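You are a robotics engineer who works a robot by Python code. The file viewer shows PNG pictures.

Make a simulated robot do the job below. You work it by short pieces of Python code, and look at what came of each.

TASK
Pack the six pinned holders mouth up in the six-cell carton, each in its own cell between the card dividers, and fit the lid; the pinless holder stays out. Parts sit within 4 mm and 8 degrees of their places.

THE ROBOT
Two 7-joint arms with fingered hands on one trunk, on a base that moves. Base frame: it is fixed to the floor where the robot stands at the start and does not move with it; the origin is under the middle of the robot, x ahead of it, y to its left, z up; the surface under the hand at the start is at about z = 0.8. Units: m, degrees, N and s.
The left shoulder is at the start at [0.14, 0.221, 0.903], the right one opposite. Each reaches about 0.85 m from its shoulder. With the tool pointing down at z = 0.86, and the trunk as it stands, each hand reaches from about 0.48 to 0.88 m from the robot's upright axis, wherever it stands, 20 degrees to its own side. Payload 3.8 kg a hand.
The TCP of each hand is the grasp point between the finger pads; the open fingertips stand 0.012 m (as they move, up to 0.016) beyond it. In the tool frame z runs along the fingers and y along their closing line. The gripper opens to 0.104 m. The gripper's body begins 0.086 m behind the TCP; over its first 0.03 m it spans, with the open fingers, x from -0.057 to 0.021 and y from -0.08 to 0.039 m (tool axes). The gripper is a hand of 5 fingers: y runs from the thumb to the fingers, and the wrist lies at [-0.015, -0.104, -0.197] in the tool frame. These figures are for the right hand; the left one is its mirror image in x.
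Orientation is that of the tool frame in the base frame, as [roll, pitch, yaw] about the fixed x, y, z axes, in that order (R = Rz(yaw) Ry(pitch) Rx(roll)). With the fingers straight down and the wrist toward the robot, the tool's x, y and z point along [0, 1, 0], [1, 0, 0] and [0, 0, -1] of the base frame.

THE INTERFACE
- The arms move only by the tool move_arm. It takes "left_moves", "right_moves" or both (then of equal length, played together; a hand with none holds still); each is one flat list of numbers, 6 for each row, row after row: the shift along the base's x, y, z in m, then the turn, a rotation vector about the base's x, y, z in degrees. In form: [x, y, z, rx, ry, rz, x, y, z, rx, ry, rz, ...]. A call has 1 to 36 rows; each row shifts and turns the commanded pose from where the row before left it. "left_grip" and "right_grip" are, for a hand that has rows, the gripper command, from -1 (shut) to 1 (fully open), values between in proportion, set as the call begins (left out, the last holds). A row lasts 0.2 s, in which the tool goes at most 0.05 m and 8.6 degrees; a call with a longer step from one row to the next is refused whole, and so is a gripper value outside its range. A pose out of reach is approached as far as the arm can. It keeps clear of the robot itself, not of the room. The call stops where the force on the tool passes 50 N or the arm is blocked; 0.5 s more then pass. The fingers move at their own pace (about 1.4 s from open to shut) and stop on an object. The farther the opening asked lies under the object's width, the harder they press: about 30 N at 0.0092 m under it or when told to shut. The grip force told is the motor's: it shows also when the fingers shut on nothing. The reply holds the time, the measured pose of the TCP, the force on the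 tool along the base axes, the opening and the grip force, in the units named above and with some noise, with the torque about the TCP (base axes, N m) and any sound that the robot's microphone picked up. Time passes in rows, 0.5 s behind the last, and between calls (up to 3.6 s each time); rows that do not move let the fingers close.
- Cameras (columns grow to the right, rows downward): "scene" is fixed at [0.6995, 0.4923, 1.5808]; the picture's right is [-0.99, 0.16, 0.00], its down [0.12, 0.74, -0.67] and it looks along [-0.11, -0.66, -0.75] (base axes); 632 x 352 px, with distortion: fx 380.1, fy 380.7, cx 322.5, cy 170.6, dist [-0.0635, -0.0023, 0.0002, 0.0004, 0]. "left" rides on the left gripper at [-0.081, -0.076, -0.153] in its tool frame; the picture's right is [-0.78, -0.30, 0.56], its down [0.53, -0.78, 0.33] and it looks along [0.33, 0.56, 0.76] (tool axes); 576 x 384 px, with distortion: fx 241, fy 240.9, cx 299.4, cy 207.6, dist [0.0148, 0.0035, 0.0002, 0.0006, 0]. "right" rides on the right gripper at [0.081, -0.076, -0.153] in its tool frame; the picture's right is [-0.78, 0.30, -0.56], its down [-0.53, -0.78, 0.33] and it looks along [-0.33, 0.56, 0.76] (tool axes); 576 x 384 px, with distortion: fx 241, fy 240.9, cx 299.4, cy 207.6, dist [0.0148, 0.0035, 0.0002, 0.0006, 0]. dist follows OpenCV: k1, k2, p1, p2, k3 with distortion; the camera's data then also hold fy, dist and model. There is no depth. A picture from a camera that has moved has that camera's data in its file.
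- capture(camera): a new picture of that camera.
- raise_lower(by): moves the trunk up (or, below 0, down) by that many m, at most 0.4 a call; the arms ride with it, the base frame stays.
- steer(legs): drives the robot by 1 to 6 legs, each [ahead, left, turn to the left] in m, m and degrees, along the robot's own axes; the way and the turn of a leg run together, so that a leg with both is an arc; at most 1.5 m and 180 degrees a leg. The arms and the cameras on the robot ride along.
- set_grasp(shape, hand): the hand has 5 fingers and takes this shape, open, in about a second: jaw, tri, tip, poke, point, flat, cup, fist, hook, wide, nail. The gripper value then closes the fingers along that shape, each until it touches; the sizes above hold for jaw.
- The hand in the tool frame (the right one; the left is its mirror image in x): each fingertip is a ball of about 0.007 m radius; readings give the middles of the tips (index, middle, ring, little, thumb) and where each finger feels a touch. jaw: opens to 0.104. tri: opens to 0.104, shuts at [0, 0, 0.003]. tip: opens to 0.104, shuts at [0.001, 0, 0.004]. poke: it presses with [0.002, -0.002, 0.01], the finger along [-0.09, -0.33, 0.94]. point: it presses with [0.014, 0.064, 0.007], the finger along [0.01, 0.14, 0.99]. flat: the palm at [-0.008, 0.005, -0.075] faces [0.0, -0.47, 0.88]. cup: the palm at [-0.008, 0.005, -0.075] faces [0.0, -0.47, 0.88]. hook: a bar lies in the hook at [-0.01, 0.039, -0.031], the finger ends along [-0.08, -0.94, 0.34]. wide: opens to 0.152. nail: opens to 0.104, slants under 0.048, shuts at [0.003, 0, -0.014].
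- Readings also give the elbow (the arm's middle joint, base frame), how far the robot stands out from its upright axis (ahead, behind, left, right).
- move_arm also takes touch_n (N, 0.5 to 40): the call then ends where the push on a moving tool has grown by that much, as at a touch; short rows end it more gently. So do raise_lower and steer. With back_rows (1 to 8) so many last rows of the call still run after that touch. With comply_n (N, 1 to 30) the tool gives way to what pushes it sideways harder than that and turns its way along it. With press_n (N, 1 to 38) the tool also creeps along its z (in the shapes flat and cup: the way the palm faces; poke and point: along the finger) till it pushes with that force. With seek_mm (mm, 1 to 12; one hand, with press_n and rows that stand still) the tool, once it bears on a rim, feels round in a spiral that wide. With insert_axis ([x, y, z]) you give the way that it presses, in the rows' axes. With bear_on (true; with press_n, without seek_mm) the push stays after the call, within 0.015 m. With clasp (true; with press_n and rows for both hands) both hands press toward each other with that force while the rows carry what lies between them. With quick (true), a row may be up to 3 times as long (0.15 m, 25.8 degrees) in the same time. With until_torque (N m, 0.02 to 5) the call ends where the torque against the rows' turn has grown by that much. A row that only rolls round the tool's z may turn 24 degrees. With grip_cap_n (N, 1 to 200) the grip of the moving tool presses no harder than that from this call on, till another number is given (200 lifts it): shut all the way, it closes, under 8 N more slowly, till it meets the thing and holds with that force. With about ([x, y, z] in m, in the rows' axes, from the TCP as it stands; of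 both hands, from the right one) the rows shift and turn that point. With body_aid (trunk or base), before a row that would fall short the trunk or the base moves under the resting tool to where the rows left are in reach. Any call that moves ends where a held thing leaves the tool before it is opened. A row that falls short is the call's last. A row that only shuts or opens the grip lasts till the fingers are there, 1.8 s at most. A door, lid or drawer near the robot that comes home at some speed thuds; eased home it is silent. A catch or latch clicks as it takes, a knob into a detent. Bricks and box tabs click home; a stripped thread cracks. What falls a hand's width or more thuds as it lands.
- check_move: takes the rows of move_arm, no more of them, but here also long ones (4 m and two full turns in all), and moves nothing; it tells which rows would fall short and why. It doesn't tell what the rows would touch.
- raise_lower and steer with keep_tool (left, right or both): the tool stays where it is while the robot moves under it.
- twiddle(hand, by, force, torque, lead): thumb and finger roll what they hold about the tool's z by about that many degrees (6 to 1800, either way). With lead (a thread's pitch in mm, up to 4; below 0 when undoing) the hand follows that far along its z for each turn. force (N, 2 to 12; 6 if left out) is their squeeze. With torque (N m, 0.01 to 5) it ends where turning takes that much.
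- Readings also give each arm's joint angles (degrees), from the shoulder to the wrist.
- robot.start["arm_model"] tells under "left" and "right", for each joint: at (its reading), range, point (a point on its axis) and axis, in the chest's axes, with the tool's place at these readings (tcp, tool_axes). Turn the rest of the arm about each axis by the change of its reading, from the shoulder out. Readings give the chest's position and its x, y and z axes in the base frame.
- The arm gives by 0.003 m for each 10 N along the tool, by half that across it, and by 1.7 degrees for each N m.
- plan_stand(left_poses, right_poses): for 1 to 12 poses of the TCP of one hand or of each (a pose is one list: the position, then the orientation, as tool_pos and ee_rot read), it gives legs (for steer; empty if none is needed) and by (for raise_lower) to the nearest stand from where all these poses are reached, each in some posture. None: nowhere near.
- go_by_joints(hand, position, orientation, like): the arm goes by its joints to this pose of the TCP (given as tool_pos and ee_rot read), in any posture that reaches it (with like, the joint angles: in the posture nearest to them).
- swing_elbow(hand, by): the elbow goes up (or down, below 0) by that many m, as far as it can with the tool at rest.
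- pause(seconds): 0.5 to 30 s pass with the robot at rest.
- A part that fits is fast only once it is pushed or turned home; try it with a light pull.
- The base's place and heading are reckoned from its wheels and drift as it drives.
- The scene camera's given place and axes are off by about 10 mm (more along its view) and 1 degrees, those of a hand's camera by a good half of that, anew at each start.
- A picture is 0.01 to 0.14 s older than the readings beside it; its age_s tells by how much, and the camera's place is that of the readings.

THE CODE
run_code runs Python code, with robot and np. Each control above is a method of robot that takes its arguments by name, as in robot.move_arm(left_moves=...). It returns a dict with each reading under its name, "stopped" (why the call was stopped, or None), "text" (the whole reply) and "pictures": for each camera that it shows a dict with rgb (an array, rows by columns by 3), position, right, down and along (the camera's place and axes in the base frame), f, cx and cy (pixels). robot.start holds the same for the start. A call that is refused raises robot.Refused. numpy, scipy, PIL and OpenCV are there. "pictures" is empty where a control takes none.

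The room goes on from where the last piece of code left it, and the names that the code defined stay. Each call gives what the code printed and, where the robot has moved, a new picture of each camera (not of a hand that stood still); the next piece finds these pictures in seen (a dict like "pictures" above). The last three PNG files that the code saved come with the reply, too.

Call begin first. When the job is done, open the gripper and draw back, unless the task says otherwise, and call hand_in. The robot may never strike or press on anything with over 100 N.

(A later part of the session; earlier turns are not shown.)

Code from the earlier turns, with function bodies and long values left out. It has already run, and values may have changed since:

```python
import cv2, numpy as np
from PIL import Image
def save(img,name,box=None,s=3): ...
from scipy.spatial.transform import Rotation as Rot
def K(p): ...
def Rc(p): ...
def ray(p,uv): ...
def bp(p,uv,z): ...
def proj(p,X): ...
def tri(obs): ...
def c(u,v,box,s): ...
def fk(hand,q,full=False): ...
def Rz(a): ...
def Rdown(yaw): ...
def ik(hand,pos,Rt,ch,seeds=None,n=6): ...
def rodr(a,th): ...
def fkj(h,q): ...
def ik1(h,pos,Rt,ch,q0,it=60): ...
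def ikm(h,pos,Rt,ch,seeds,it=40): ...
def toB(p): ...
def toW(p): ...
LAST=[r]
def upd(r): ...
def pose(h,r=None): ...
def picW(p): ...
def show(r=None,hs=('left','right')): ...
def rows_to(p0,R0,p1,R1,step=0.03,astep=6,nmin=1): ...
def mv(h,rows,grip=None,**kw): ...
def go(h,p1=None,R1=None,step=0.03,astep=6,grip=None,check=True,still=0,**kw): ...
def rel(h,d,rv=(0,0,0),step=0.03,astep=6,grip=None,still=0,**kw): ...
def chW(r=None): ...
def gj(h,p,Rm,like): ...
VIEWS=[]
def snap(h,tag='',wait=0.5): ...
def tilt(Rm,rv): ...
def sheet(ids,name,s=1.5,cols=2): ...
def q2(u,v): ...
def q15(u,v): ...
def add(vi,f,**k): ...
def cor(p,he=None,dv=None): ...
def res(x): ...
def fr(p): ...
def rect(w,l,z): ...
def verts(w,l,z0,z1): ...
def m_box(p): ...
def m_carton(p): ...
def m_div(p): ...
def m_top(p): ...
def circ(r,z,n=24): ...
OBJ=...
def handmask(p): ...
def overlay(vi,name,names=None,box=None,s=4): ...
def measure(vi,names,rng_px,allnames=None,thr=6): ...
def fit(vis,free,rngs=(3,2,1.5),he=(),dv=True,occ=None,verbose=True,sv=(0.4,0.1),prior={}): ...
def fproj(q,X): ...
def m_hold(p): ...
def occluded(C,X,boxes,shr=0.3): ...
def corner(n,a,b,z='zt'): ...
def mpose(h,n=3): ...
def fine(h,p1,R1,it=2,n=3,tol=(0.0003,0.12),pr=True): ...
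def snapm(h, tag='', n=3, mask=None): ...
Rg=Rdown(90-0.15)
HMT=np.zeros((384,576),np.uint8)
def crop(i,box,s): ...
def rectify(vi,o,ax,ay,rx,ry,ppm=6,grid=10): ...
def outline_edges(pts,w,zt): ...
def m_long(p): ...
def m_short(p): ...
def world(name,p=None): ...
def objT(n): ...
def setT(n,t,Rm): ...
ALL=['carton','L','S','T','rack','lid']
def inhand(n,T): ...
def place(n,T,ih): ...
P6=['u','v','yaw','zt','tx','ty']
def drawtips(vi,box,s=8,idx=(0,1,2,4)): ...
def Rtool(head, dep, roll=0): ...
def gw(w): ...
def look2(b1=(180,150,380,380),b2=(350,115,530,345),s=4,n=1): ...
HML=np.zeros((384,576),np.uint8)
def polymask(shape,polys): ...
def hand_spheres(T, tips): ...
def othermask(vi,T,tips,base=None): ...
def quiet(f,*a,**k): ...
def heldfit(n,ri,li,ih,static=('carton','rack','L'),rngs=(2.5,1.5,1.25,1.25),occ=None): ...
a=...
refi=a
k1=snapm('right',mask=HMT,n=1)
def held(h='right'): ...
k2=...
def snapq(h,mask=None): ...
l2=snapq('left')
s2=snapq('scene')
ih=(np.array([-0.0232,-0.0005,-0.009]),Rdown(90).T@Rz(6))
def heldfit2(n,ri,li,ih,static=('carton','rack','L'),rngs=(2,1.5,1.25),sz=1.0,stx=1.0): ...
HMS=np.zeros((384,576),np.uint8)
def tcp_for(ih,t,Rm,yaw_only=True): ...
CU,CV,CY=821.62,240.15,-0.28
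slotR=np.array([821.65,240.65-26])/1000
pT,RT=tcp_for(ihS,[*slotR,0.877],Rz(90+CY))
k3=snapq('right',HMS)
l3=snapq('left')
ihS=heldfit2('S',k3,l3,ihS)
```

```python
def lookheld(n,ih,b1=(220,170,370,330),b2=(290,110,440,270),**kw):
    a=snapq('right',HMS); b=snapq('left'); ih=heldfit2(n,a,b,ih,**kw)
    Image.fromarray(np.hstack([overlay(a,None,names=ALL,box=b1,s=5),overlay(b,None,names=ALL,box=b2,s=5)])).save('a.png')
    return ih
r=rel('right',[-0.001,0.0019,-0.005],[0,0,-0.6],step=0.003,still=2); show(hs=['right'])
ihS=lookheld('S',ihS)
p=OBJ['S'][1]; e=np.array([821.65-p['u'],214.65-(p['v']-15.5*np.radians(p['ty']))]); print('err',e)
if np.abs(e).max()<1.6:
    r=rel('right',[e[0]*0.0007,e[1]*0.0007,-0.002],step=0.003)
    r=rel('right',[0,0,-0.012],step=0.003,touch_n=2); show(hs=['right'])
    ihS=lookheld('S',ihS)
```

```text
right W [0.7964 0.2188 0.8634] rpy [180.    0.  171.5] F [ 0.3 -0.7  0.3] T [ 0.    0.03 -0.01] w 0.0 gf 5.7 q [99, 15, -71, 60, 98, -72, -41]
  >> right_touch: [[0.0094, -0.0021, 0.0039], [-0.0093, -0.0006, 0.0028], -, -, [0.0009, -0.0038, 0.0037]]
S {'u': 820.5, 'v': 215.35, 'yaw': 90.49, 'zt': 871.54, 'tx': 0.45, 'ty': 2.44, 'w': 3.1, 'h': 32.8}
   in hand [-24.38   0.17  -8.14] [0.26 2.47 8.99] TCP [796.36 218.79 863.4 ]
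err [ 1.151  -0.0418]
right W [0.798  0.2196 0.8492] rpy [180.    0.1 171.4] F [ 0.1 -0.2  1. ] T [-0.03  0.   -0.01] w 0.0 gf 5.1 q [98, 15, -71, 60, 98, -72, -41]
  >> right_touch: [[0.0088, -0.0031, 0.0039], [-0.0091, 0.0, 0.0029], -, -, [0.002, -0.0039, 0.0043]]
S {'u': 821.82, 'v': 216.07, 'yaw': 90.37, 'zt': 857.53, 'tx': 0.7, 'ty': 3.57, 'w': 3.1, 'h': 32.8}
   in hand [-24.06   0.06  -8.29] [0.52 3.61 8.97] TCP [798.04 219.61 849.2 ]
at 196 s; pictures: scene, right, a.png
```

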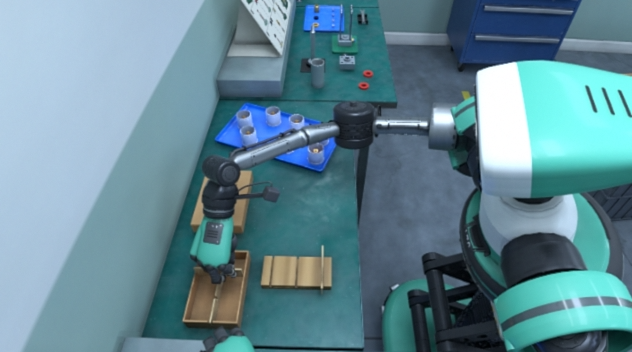

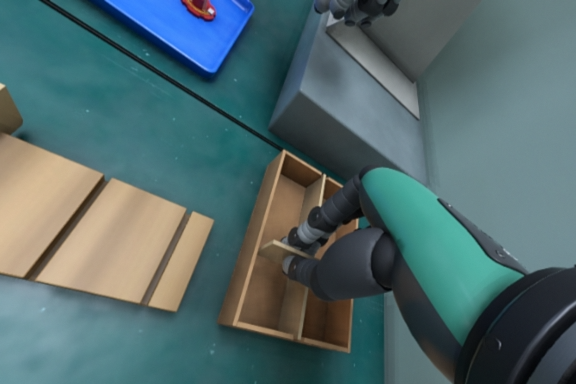

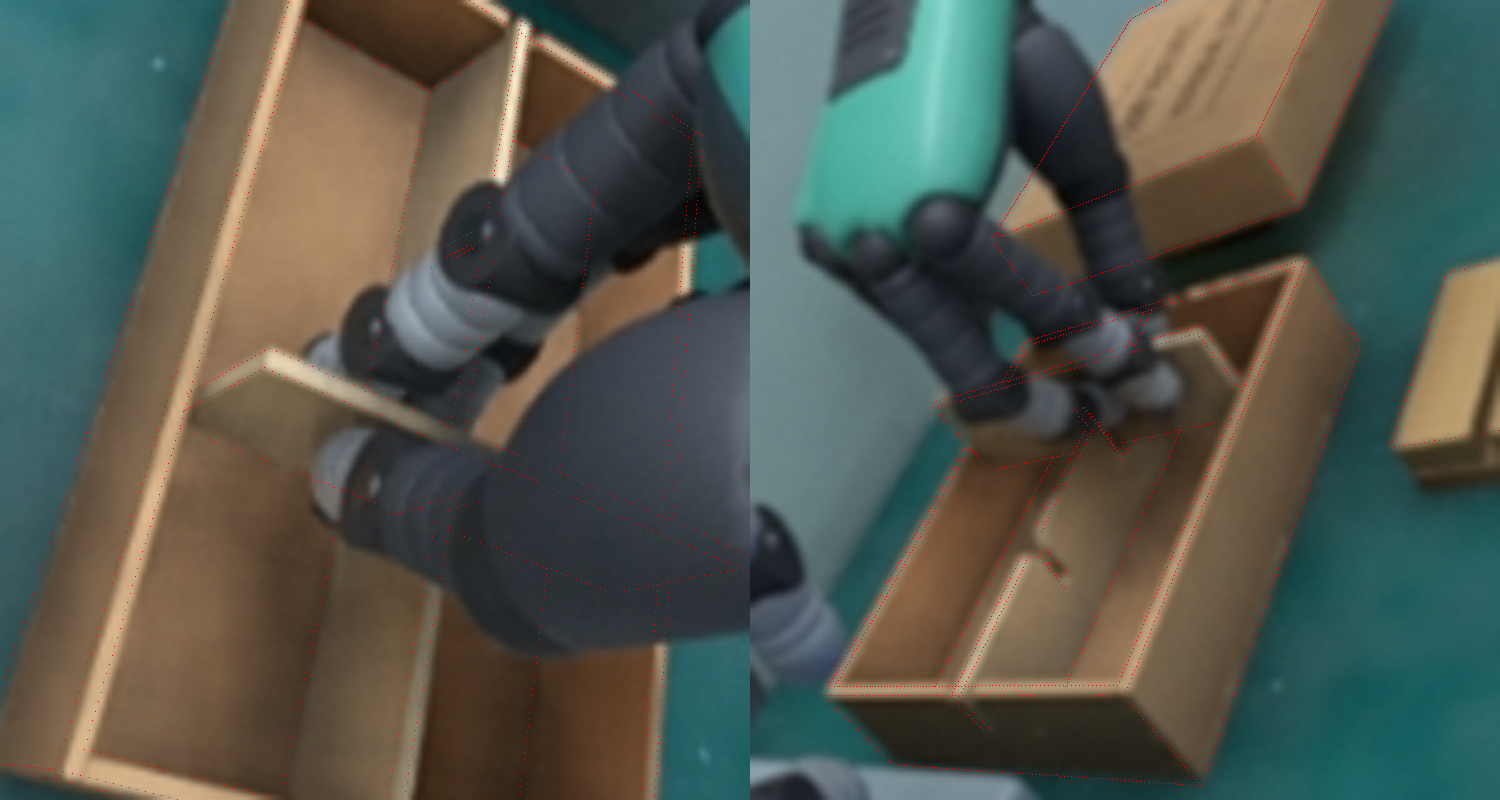

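```python
r=rel('right',[0,-0.0007,-0.021],step=0.002,touch_n=2); show(hs=['right'])
ihS=lookheld('S',ihS)
```

```text
right W [0.7986 0.2178 0.8282] rpy [180.    0.  171.4] F [-0.3 -0.7  0.2] T [-0.01 -0.03 -0.03] w 0.0 gf 5.0 q [97, 16, -73, 60, 99, -69, -42]
  >> right_touch: [[0.0098, -0.002, 0.004], [-0.0091, -0.0001, 0.0045], -, -, [0.0004, -0.0045, 0.0039]]
S {'u': 822.47, 'v': 215.35, 'yaw': 91.35, 'zt': 836.13, 'tx': 1.05, 'ty': 2.53, 'w': 3.1, 'h': 32.8}
   in hand [-23.98   1.17  -7.93] [0.83 2.62 9.95] TCP [798.59 217.78 828.2 ]
at 198 s; pictures: scene, right, a.png
```

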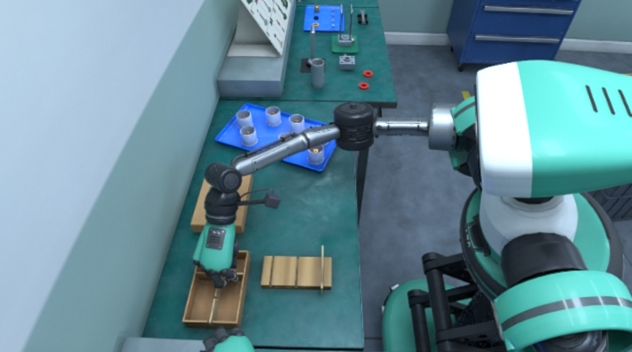

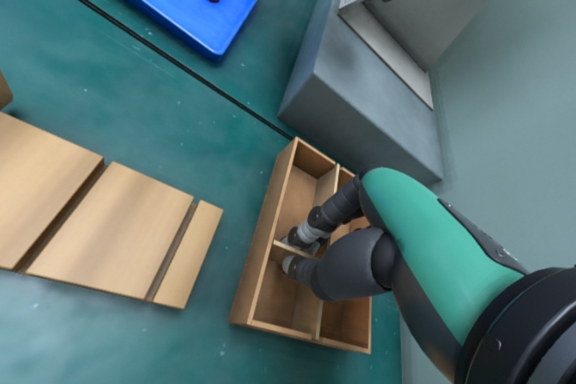

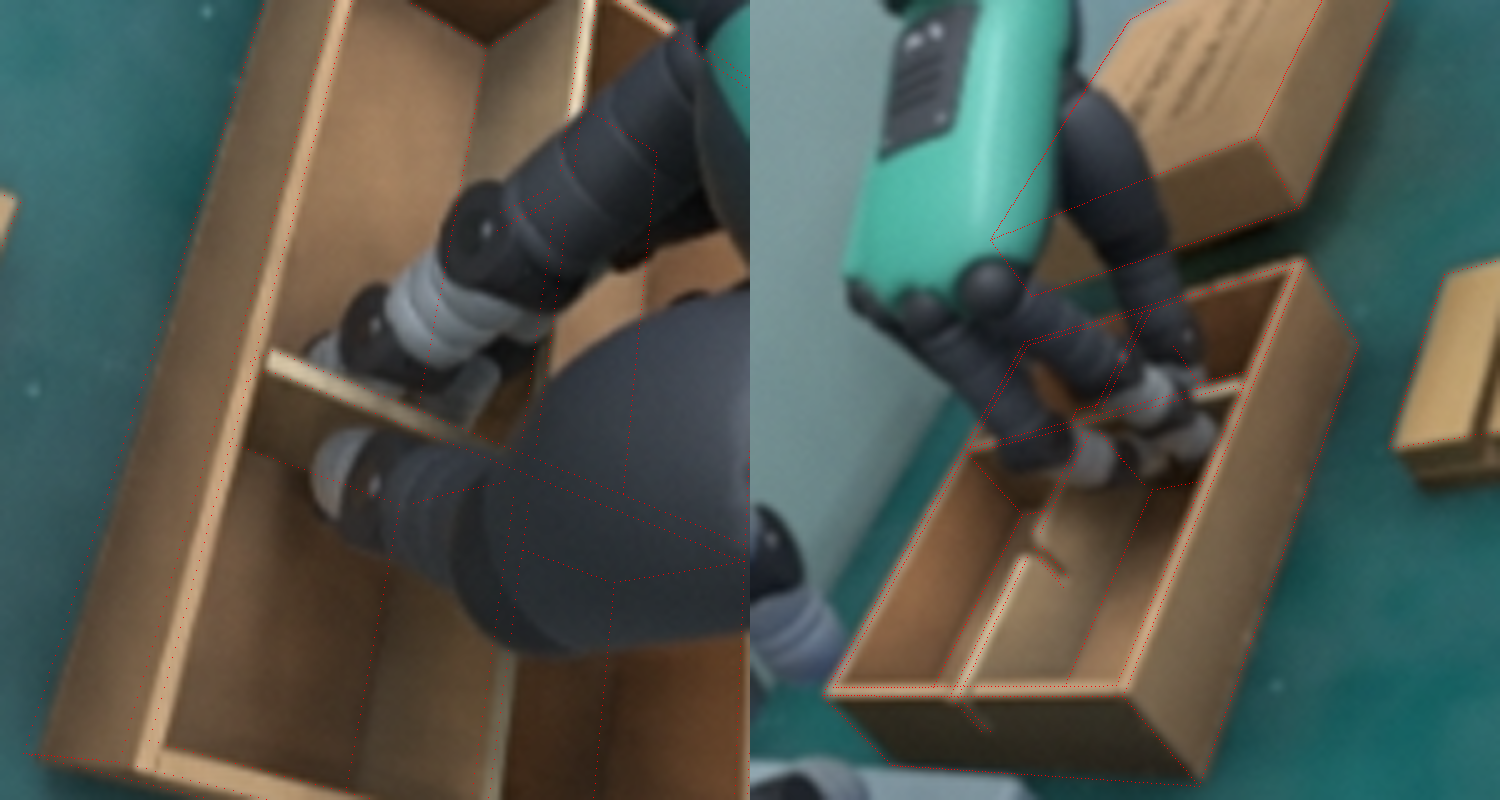

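```python
r=rel('right',[0,0,-0.0005],[0,0,-0.7])
r=rel('right',[0,0,0],grip=gw(0.015),still=2); show(hs=['right'])
rel('right',[0,0,0.045],step=0.008); 
go('right',[0.78,0.14,0.90],Rdown(115)); a1=snapm('right',mask=HMT,n=2); a3=snapq('left',HML)
quiet(fit,[a1,a3],{'carton':[],'rack':[],'T':[],'lid':[]},rngs=(2,1.25),occ=ALL)
fit([a1,a3],{'carton':['u','v','yaw'],'L':P6,'S':P6,'rack':[],'T':[],'lid':[]},rngs=(2,1.5,1.25),occ=ALL)
overlay(a1,'a.png',names=ALL,box=(80,70,330,300),s=4)
```

```text
right W [0.797  0.2166 0.8274] rpy [180.    0.1 170.9] F [0.3 0.8 0.5] T [0.   0.03 0.02] w 0.0152 gf 0.1 q [96, 16, -73, 61, 98, -69, -41]
range 2 n 1406 rms 0.411 []
range 1.5 n 1383 rms 0.33 []
range 1.25 n 1382 rms 0.279 []
carton {'u': 822.79, 'v': 240.05, 'yaw': 0.22, 'w': 108.32, 'l': 160.67, 't': 3.07, 'zt': 835.53, 'zb': 800.21, 'zf': 802.35}
L {'u': 821.25, 'v': 240.96, 'yaw': -0.43, 'zt': 836.79, 'tx': -0.99, 'ty': 0.42, 'w': 3.1, 'h': 32.8}
S {'u': 821.99, 'v': 213.99, 'yaw': 89.81, 'zt': 835.88, 'tx': 2.98, 'ty': -7.42, 'w': 3.1, 'h': 32.8}
at 206 s; pictures: scene, right, a.png
```

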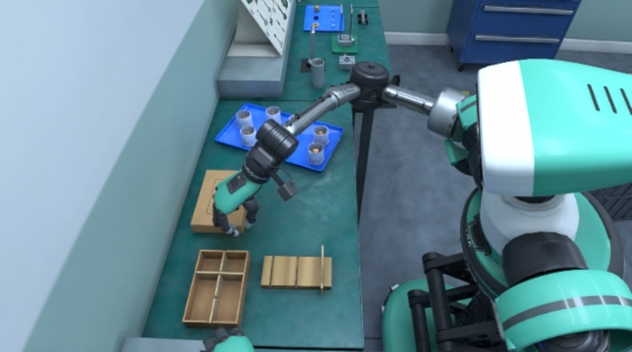

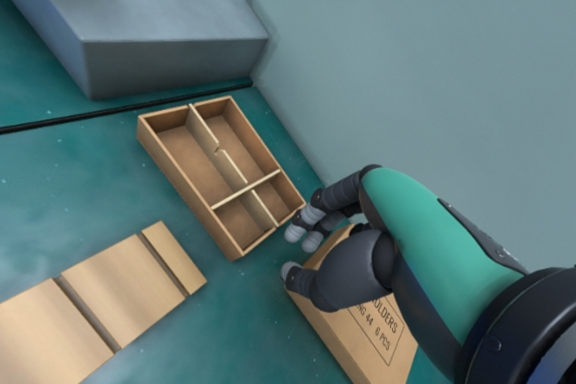

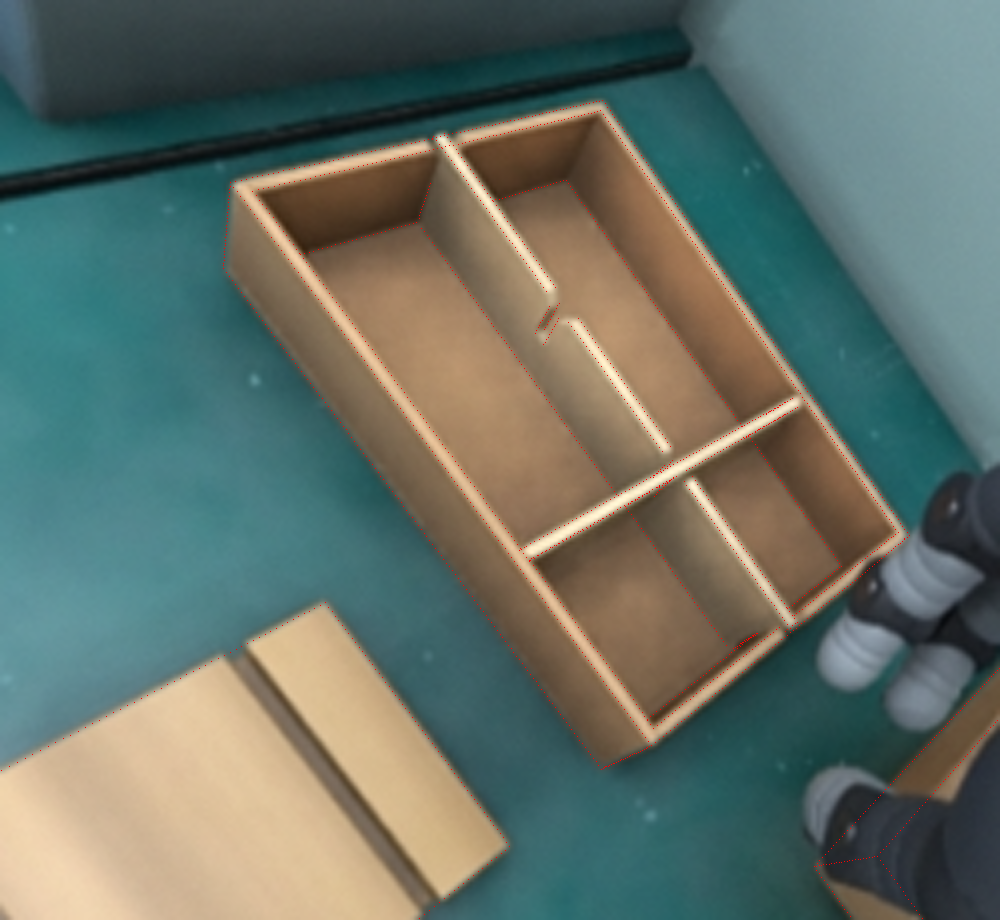

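```python
go('right',[0.78,0.21,0.92],Rdown(95)); a2=snapm('right',mask=HMT,n=2)
go('right',[0.72,0.14,0.91],Rdown(110)); a4=snapm('right',mask=HMT,n=2)
setT('L',[0.8228,0.2406,0.8355],Rz(0.2)); setT('S',[0.8228,0.2146,0.8355],Rz(90))
quiet(fit,[a1,a2,a4],{'carton':['u','v','yaw'],'rack':[],'T':[],'lid':[]},rngs=(2,1.25),occ=ALL)
fit([a1,a2,a4],{'carton':['u','v','yaw'],'L':['u','v','yaw','zt'],'S':['u','v','yaw','zt','ty'],'rack':[],'T':['u','v','yaw'],'lid':[]},rngs=(2,1.5,1.25),occ=ALL)
print([VIEWS[v]['dv'].round(2) for v in (a1,a2,a4)])
def settle(h,p1,R1,it=2,gain=0.7,n=2,tol=0.0005,pr=True):
    for k in range(it+1):
        mv(h,[np.zeros(6)]*2); p0,R0=mpose(h,n); e=np.array(p1)-p0; a=Rot.from_matrix(R1@R0.T).as_rotvec(degrees=True)
        if k==it or (np.linalg.norm(e)<tol and np.linalg.norm(a)<0.25): break
        g=gain if np.linalg.norm(e)<0.004 else 1
        r=rel(h,e*g,a*g,step=0.01,astep=3)
        if r['stopped']: print('STOP',r['stopped']);break
    if pr: print('settle',h,(p0*1000).round(2),'err mm',(e*1000).round(2),'deg',a.round(2),'F',mpose.F.round(2))
    return p0,R0
go('right',[0.6065,0.2235,0.875],Rg,grip=gw(0.018),still=1)
settle('right',[0.6065,0.2235,0.862],Rg,it=1)
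r=rel('right',[0,0,-0.030],step=0.005,touch_n=3); show(hs=['right'])
G0=settle('right',[0.6065,0.2235,0.832],Rg,it=1)
```

```text
range 2 n 1926 rms 0.374 []
range 1.5 n 1919 rms 0.246 []
range 1.25 n 1919 rms 0.181 []
carton {'u': 822.76, 'v': 239.89, 'yaw': 0.17, 'w': 108.32, 'l': 160.67, 't': 3.07, 'zt': 835.53, 'zb': 800.21, 'zf': 802.35}
L {'u': 822.12, 'v': 240.7, 'yaw': 0.15, 'zt': 835.31, 'tx': 0.0, 'ty': 0.0, 'w': 3.1, 'h': 32.8}
S {'u': 822.9, 'v': 213.88, 'yaw': 89.6, 'zt': 835.77, 'tx': 0.0, 'ty': -6.91, 'w': 3.1, 'h': 32.8}
T {'u': 605.2, 'v': 195.49, 'yaw': -0.2, 'zt': 840.37, 'tx': 0.0, 'ty': 0.0, 'w': 3.1, 'h': 32.8}
[array([ 0.78,  0.59, -0.76,  0.05,  0.07,  0.02]), array([-0.23, -0.05, -0.15,  0.07, -0.1 , -0.05]), array([ 0.22,  0.12, -0.38,  0.03, -0.01,  0.  ])]
settle right [605.81 224.61 861.95] err mm [ 0.69 -1.11  0.05] deg [-0.1  -0.2  -0.05] F [ 0.15  0.28 -0.3  -0.02  0.   -0.02]
right W [0.6068 0.2259 0.8317] rpy [-179.8   -0.1   89.9] F [-0.6  0.6  0.2] T [-0.02  0.03  0.05] w 0.0172 gf 0.2 q [105, 23, -89, 123, 52, -97, 98]
settle right [606.54 222.87 832.65] err mm [-0.04  0.63 -0.65] deg [-0.1  -0.2  -0.05] F [-0.06  0.04 -0.45  0.    0.03  0.03]
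at 222 s; pictures: scene, right
```

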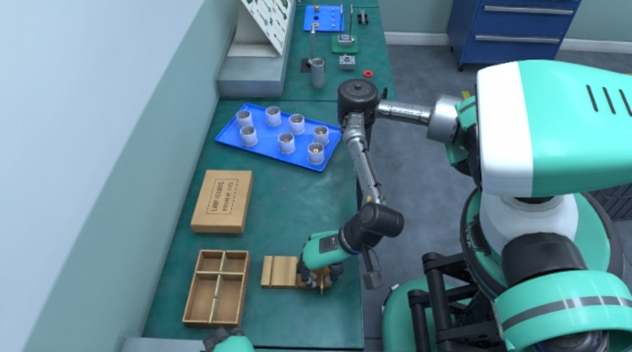

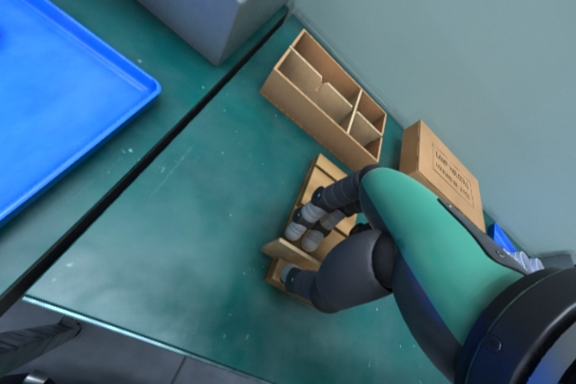

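```python
r=rel('right',[0,0,0],grip=-1,grip_cap_n=5,still=6); show(hs=['right']); print(r['right_fingertips'])
G0=mpose('right',2); ihT=inhand('T',G0); print(ihT[0])
g0=snapq('right',HMS)
r=rel('right',[0,0,0.038],step=0.006); show(hs=['right'])
k1=snapq('right',HMS)
if held():
    r=rel('right',[0.09,0.02,0],[0,0,40],step=0.008,astep=4); show(hs=['right'])
    k2=snapq('right',HMS); l2=snapq('left')
    Image.fromarray(np.hstack([crop(i,(240,200,340,300),5) for i in [g0,k1,k2]])).save('b.png')
    ih=(np.array([ihT[0][0],0.001,-0.008]),Rdown(90).T@Rz(7))
    ihT=heldfit2('T',k2,l2,ih,rngs=(3,2,1.5,1.25))
    Image.fromarray(np.hstack([overlay(k2,None,names=ALL,box=(220,190,370,330),s=5),overlay(l2,None,names=ALL,box=(370,120,520,260),s=5)])).save('a.png')
```

```text
right W [0.6065 0.2229 0.8327] rpy [-179.8   -0.1   89.9] F [0.3 0.3 0.1] T [-0.01 -0.    0.  ] w 0.0002 gf 5.3 q [105, 23, -89, 123, 53, -97, 98]
  >> right_touch: [[0.0086, -0.001, 0.0043], [-0.0091, 0.0004, 0.0032], -, -, [-0.0001, -0.0032, 0.003]]
[[0.0093, 0.0048, 0.0045], [-0.0083, 0.0047, 0.0037], [-0.0248, -0.0062, -0.0643], [-0.0368, -0.0069, -0.0686], [0.0007, -0.0089, 0.0034]]
[-0.0274 -0.0013 -0.0077]
right W [0.6066 0.2226 0.8702] rpy [-179.8   -0.2   89.9] F [-0.  -0.5  0.3] T [ 0.01 -0.03  0.01] w 0.0002 gf 5.0 q [109, 23, -85, 123, 58, -99, 96]
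  >> right_touch: [[0.0087, 0.0006, 0.0036], [-0.0094, -0.0001, 0.0038], -, -, [0.0003, -0.0026, 0.0031]]
right W [0.6977 0.2435 0.8707] rpy [179.5  -0.4 129.5] F [ 0.7 -0.7 -0.3] T [ 0.   -0.01  0.  ] w 0.0002 gf 4.7 q [105, 28, -83, 105, 67, -67, 40]
  >> right_touch: [[0.0087, -0.0002, 0.0047], [-0.0085, -0.0003, 0.0038], -, -, [-0.0003, -0.003, 0.0029]]
T {'u': 714.6, 'v': 221.75, 'yaw': 42.13, 'zt': 877.19, 'tx': -0.37, 'ty': -1.67, 'w': 3.1, 'h': 32.8}
   in hand [-27.5   -0.76  -6.69] [-0.72 -1.16  2.64] TCP [697.7  243.52 870.7 ]
at 229 s; pictures: scene, right, b.png, a.png
```

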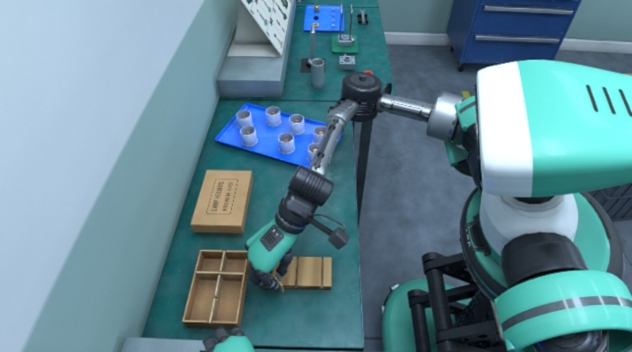

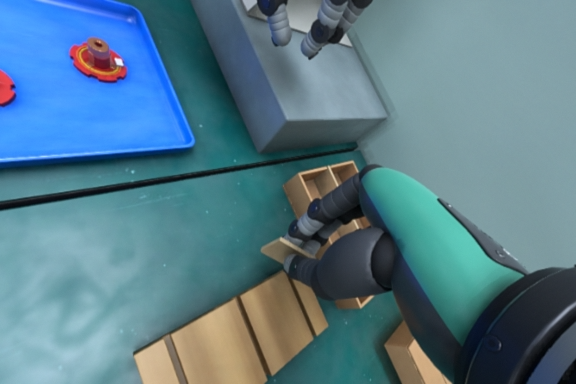

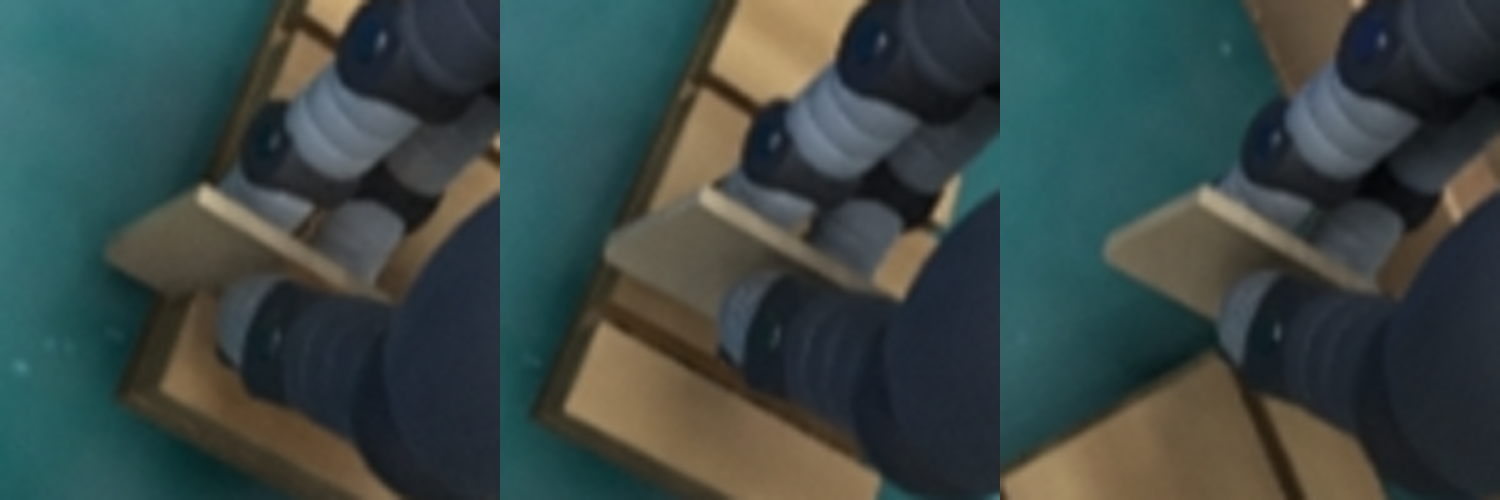

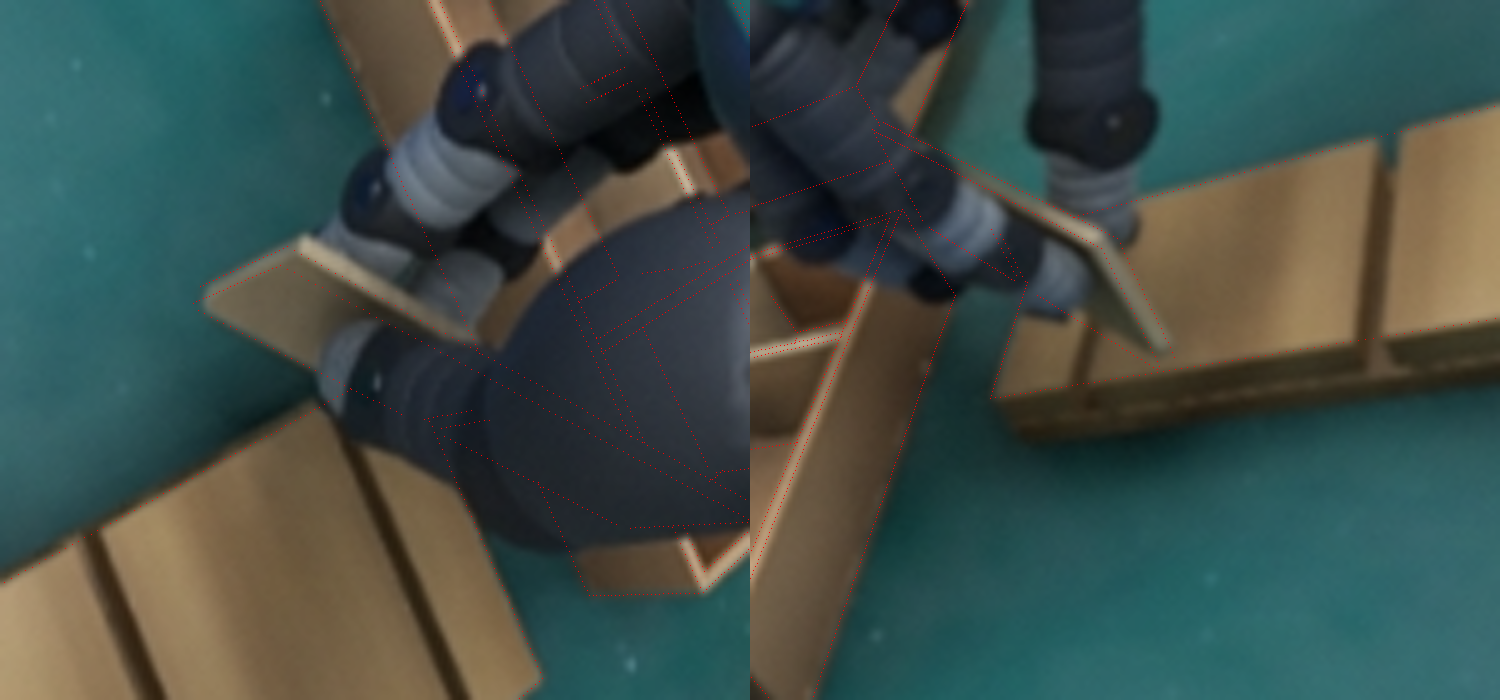

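```python
ihT=(np.array([-0.0274,-0.0008,-0.0075]),Rdown(90).T@Rz(1.5))
tgt=np.array([822.5,266.7])
pT,RT=tcp_for(ihT,[*(tgt/1000),0.875],Rz(90.1)); print(pT,Rot.from_matrix(RT).as_euler('xyz',degrees=True))
r=go('right',pT,RT,step=0.008,astep=4,still=2); show(hs=['right'])
ihT=lookheld('T',ihT,b2=(280,130,430,290),static=('carton','rack','L','S'))
```

```text
[0.7951 0.2682 0.8675] [180.    0.  178.6]
right W [0.7945 0.2684 0.8665] rpy [-179.6    0.2  179. ] F [-0.3  0.4 -0.4] T [0.02 0.02 0.  ] w 0.0002 gf 5.1 q [102, 4, -72, 48, 101, -75, -49]
  >> right_touch: [[0.0087, -0.0005, 0.0041], [-0.0092, -0.0002, 0.0038], -, -, [-0.0003, -0.0032, 0.003]]
T {'u': 822.23, 'v': 267.69, 'yaw': 90.65, 'zt': 874.87, 'tx': 0.32, 'ty': 4.45, 'w': 3.1, 'h': 32.8}
   in hand [-27.77  -0.27  -8.27] [0.45 4.05 1.66] TCP [794.5  268.38 866.5 ]
at 233 s; pictures: scene, right, a.png
```

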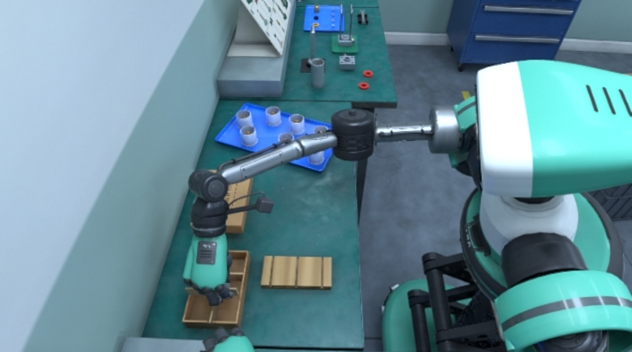

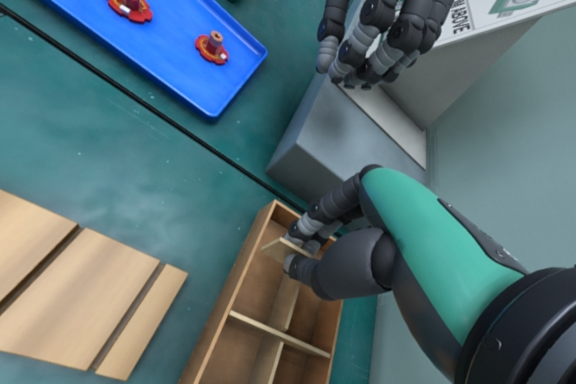

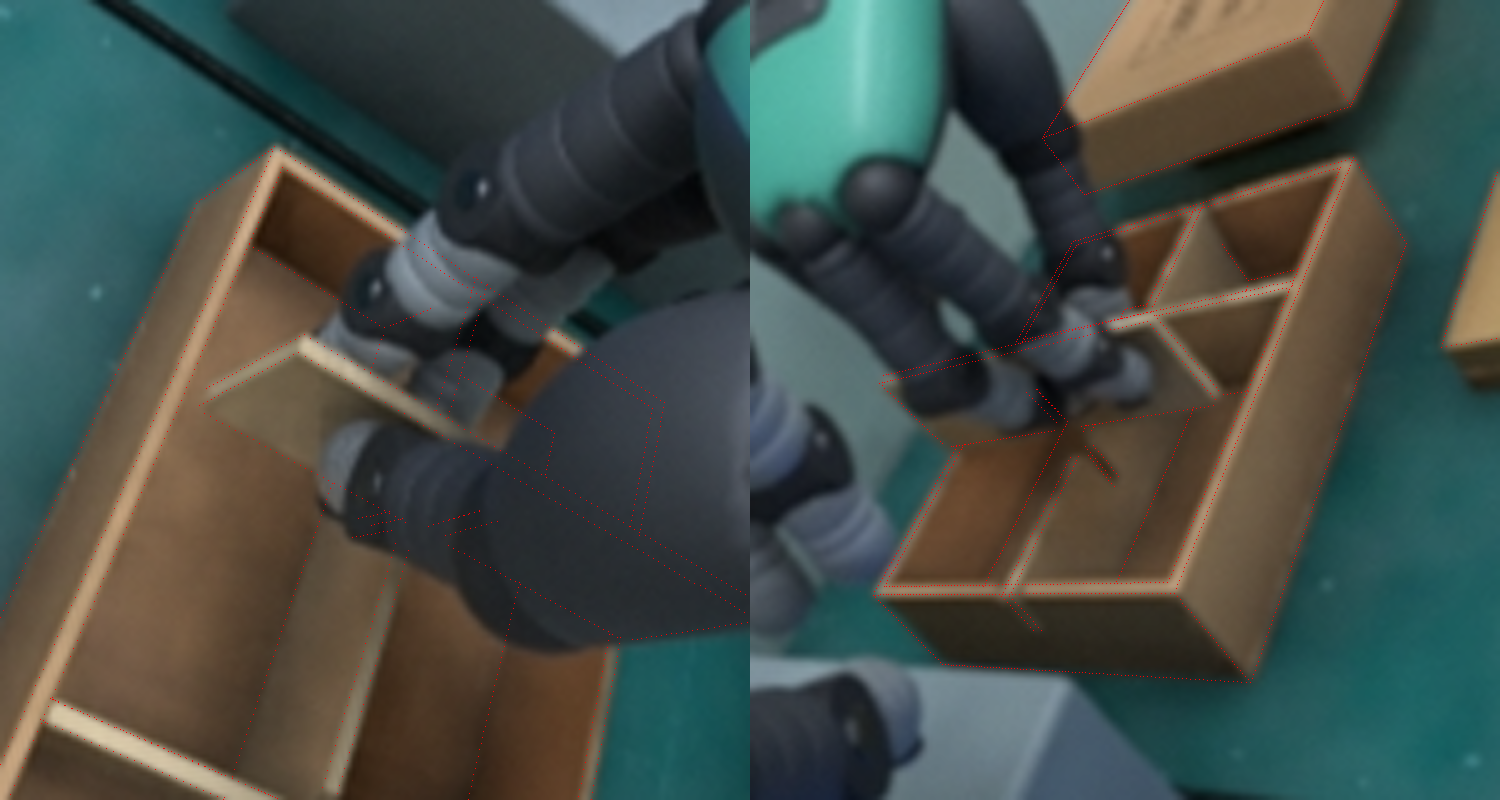

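```python
r=rel('right',[0.0002,0,-0.003],[2.5,0,-0.4],step=0.003,astep=1)
r=rel('right',[0,0,-0.014],step=0.003,touch_n=2); show(hs=['right'])
ihT=lookheld('T',ihT,b2=(280,130,430,290),static=('carton','rack','L','S'))
```

```text
right W [0.7936 0.2685 0.851 ] rpy [177.9   0.  178.6] F [1.5 0.1 0.3] T [ 0.03 -0.   -0.02] w 0.0002 gf 4.9 q [99, 6, -71, 50, 101, -72, -50]
  >> right_touch: [[0.0087, 0.0004, 0.0032], [-0.0091, 0.0003, 0.0043], -, -, [0.0, -0.0031, 0.003]]
T {'u': 822.23, 'v': 266.06, 'yaw': 89.6, 'zt': 859.29, 'tx': 0.4, 'ty': 2.44, 'w': 3.1, 'h': 32.8}
   in hand [-28.72  -1.45  -8.35] [0.4  4.54 0.99] TCP [793.56 268.51 851.  ]
at 235 s; pictures: scene, right, a.png
```

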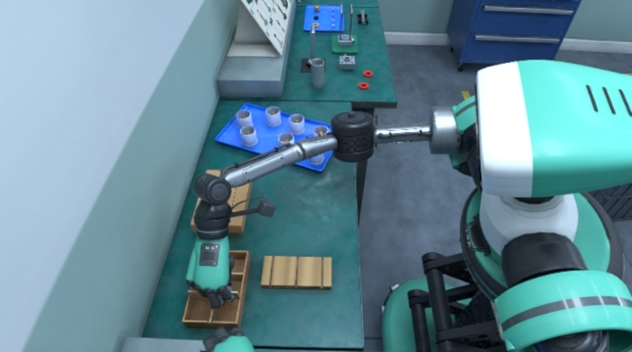

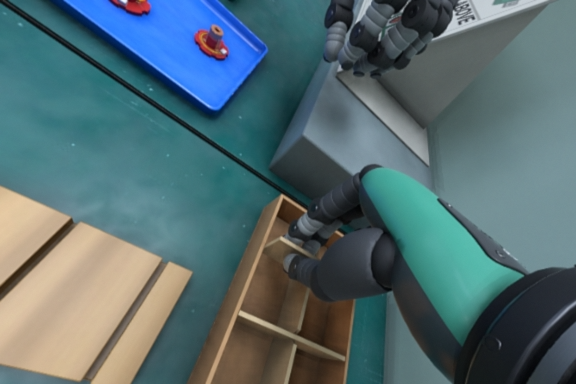

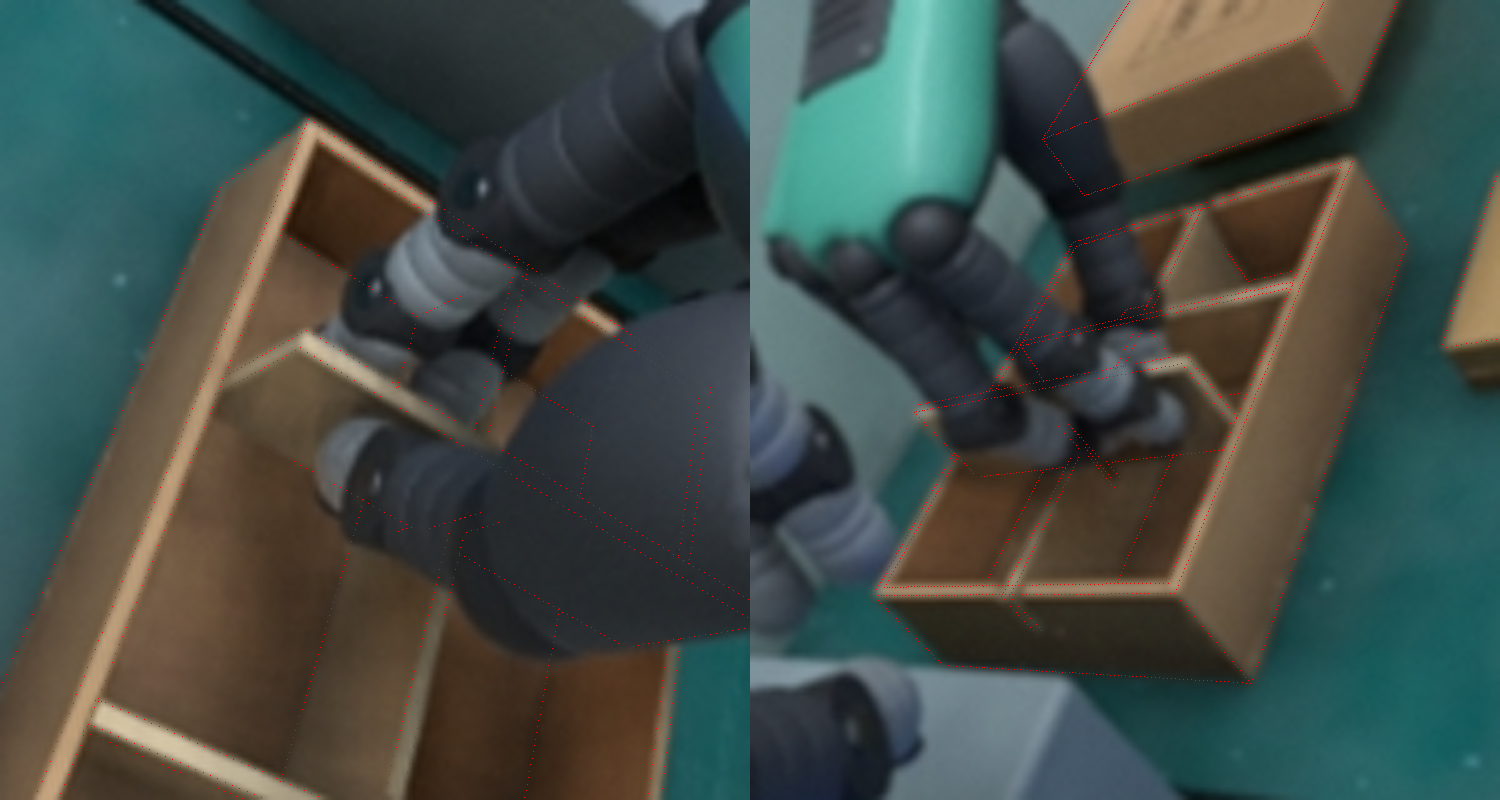

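```python
r=rel('right',[0,0.001,-0.004],step=0.002)
r=rel('right',[0,0,-0.019],step=0.002,touch_n=2); show(hs=['right'])
ihT=lookheld('T',ihT,b2=(280,130,430,290),static=('carton','rack','L','S'))
```

```text
right W [0.7944 0.2689 0.8275] rpy [177.9   0.  178.6] F [-0.9  0.3  0.5] T [ 0.03 -0.02 -0.03] w 0.0002 gf 5.4 q [97, 6, -73, 50, 102, -70, -51]
  >> right_touch: [[0.0086, 0.0, 0.0044], [-0.0088, 0.0002, 0.004], -, -, [-0.0003, -0.0034, 0.0036]]
T {'u': 822.24, 'v': 266.88, 'yaw': 90.99, 'zt': 835.79, 'tx': 0.51, 'ty': 1.12, 'w': 3.1, 'h': 32.8}
   in hand [-27.88  -1.01  -8.33] [0.53 3.23 2.38] TCP [794.4  268.87 827.5 ]
at 239 s; pictures: scene, right, a.png
```

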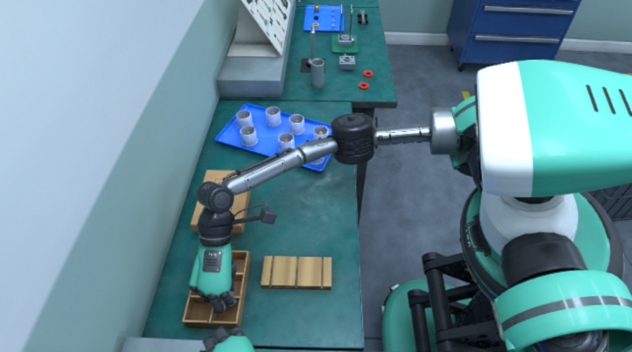

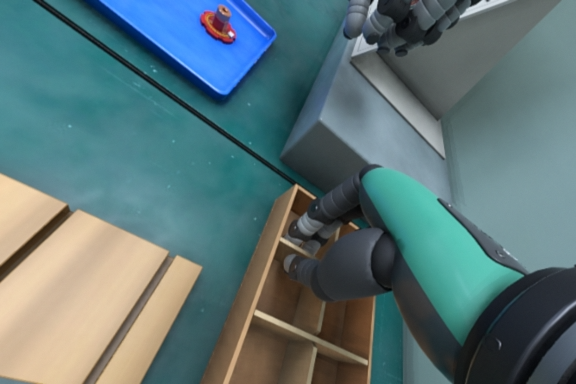

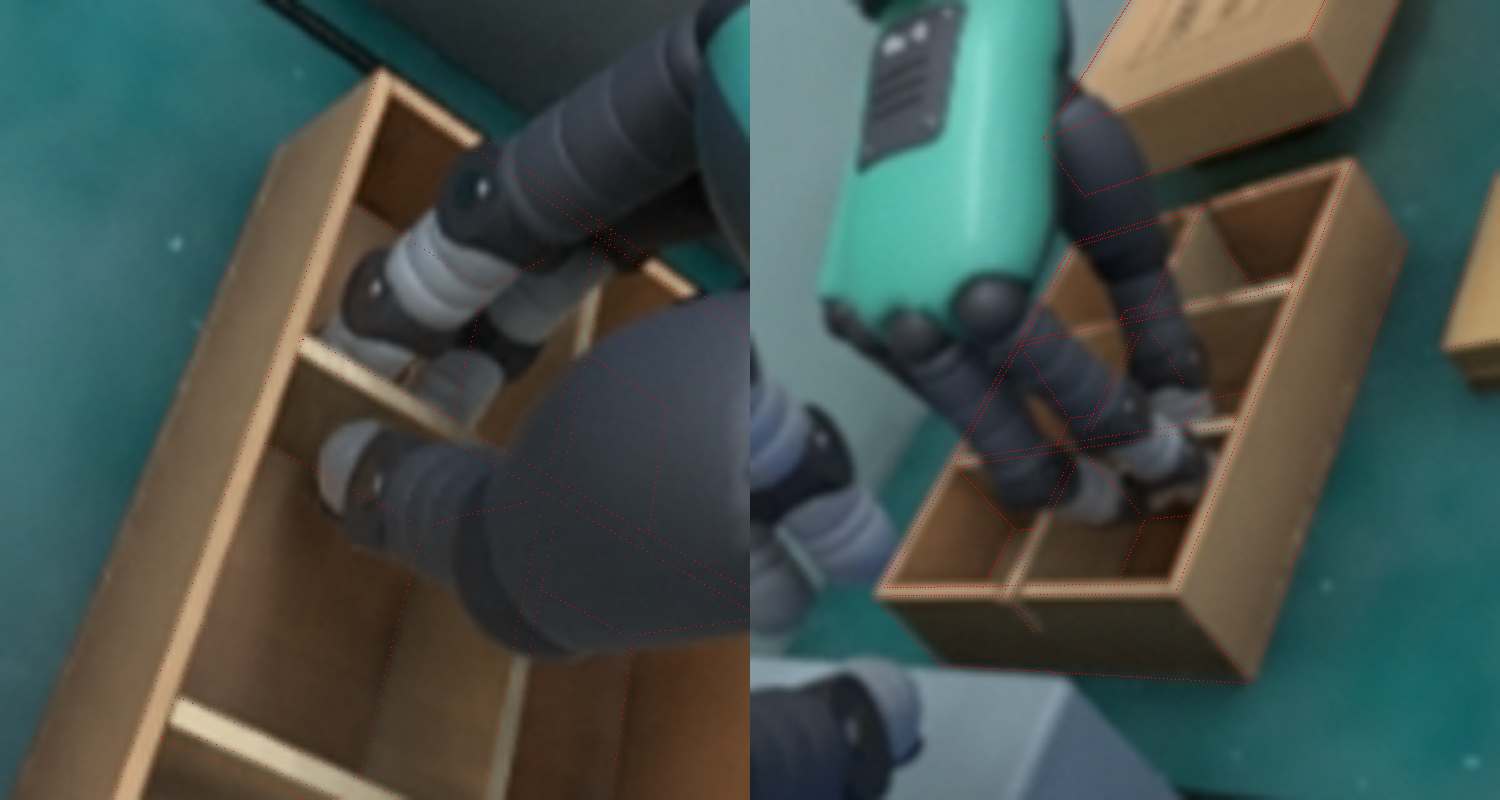

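```python
r=rel('right',[0,0,0],grip=gw(0.015),still=2); show(hs=['right'])
rel('right',[0,0,0.045],step=0.008)
go('right',[0.82,0.25,0.91],Rdown(110)); a0=snapm('right',mask=HMT,n=2)
go('right',[0.80,0.20,0.91],Rdown(95)); a1=snapm('right',mask=HMT,n=2)
go('right',[0.80,0.11,0.91],Rdown(125)); a2=snapm('right',mask=HMT,n=2)
go('right',[0.74,0.06,0.92],Rdown(130)); a4=snapm('right',mask=HMT,n=2)
setT('S',[0.8228,0.2146,0.8355],Rz(90));setT('T',[0.8228,0.2666,0.8355],Rz(90))
VS=[a0,a1,a2,a4]
quiet(fit,VS,{'carton':['u','v','yaw'],'rack':[],'lid':[]},rngs=(2,1.25),occ=ALL)
fit(VS,{'carton':['u','v','yaw'],'L':P6,'S':P6,'T':P6,'rack':[],'lid':[]},rngs=(2,1.5,1.25),occ=ALL)
overlay(a2,'a.png',names=ALL,box=(130,70,350,290),s=4);overlay(a0,'b.png',names=ALL,box=(130,150,380,384),s=4)
```

```text
right W [0.7946 0.269  0.8272] rpy [177.9   0.  178.6] F [0.1 0.3 0.7] T [ 0.03 -0.02  0.  ] w 0.0142 gf 0.1 q [97, 6, -73, 50, 102, -70, -51]
range 2 n 2642 rms 0.294 []
range 1.5 n 2635 rms 0.208 []
range 1.25 n 2687 rms 0.183 []
carton {'u': 822.73, 'v': 240.0, 'yaw': 0.16, 'w': 108.32, 'l': 160.67, 't': 3.07, 'zt': 835.53, 'zb': 800.21, 'zf': 802.35}
L {'u': 822.25, 'v': 240.16, 'yaw': 0.23, 'zt': 835.62, 'tx': 0.21, 'ty': 0.35, 'w': 3.1, 'h': 32.8}
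S {'u': 822.77, 'v': 213.95, 'yaw': 89.75, 'zt': 835.38, 'tx': 0.32, 'ty': 0.01, 'w': 3.1, 'h': 32.8}
T {'u': 822.06, 'v': 266.35, 'yaw': 90.77, 'zt': 835.4, 'tx': 0.17, 'ty': 1.11, 'w': 3.1, 'h': 32.8}
at 253 s; pictures: scene, right, a.png, b.png
```

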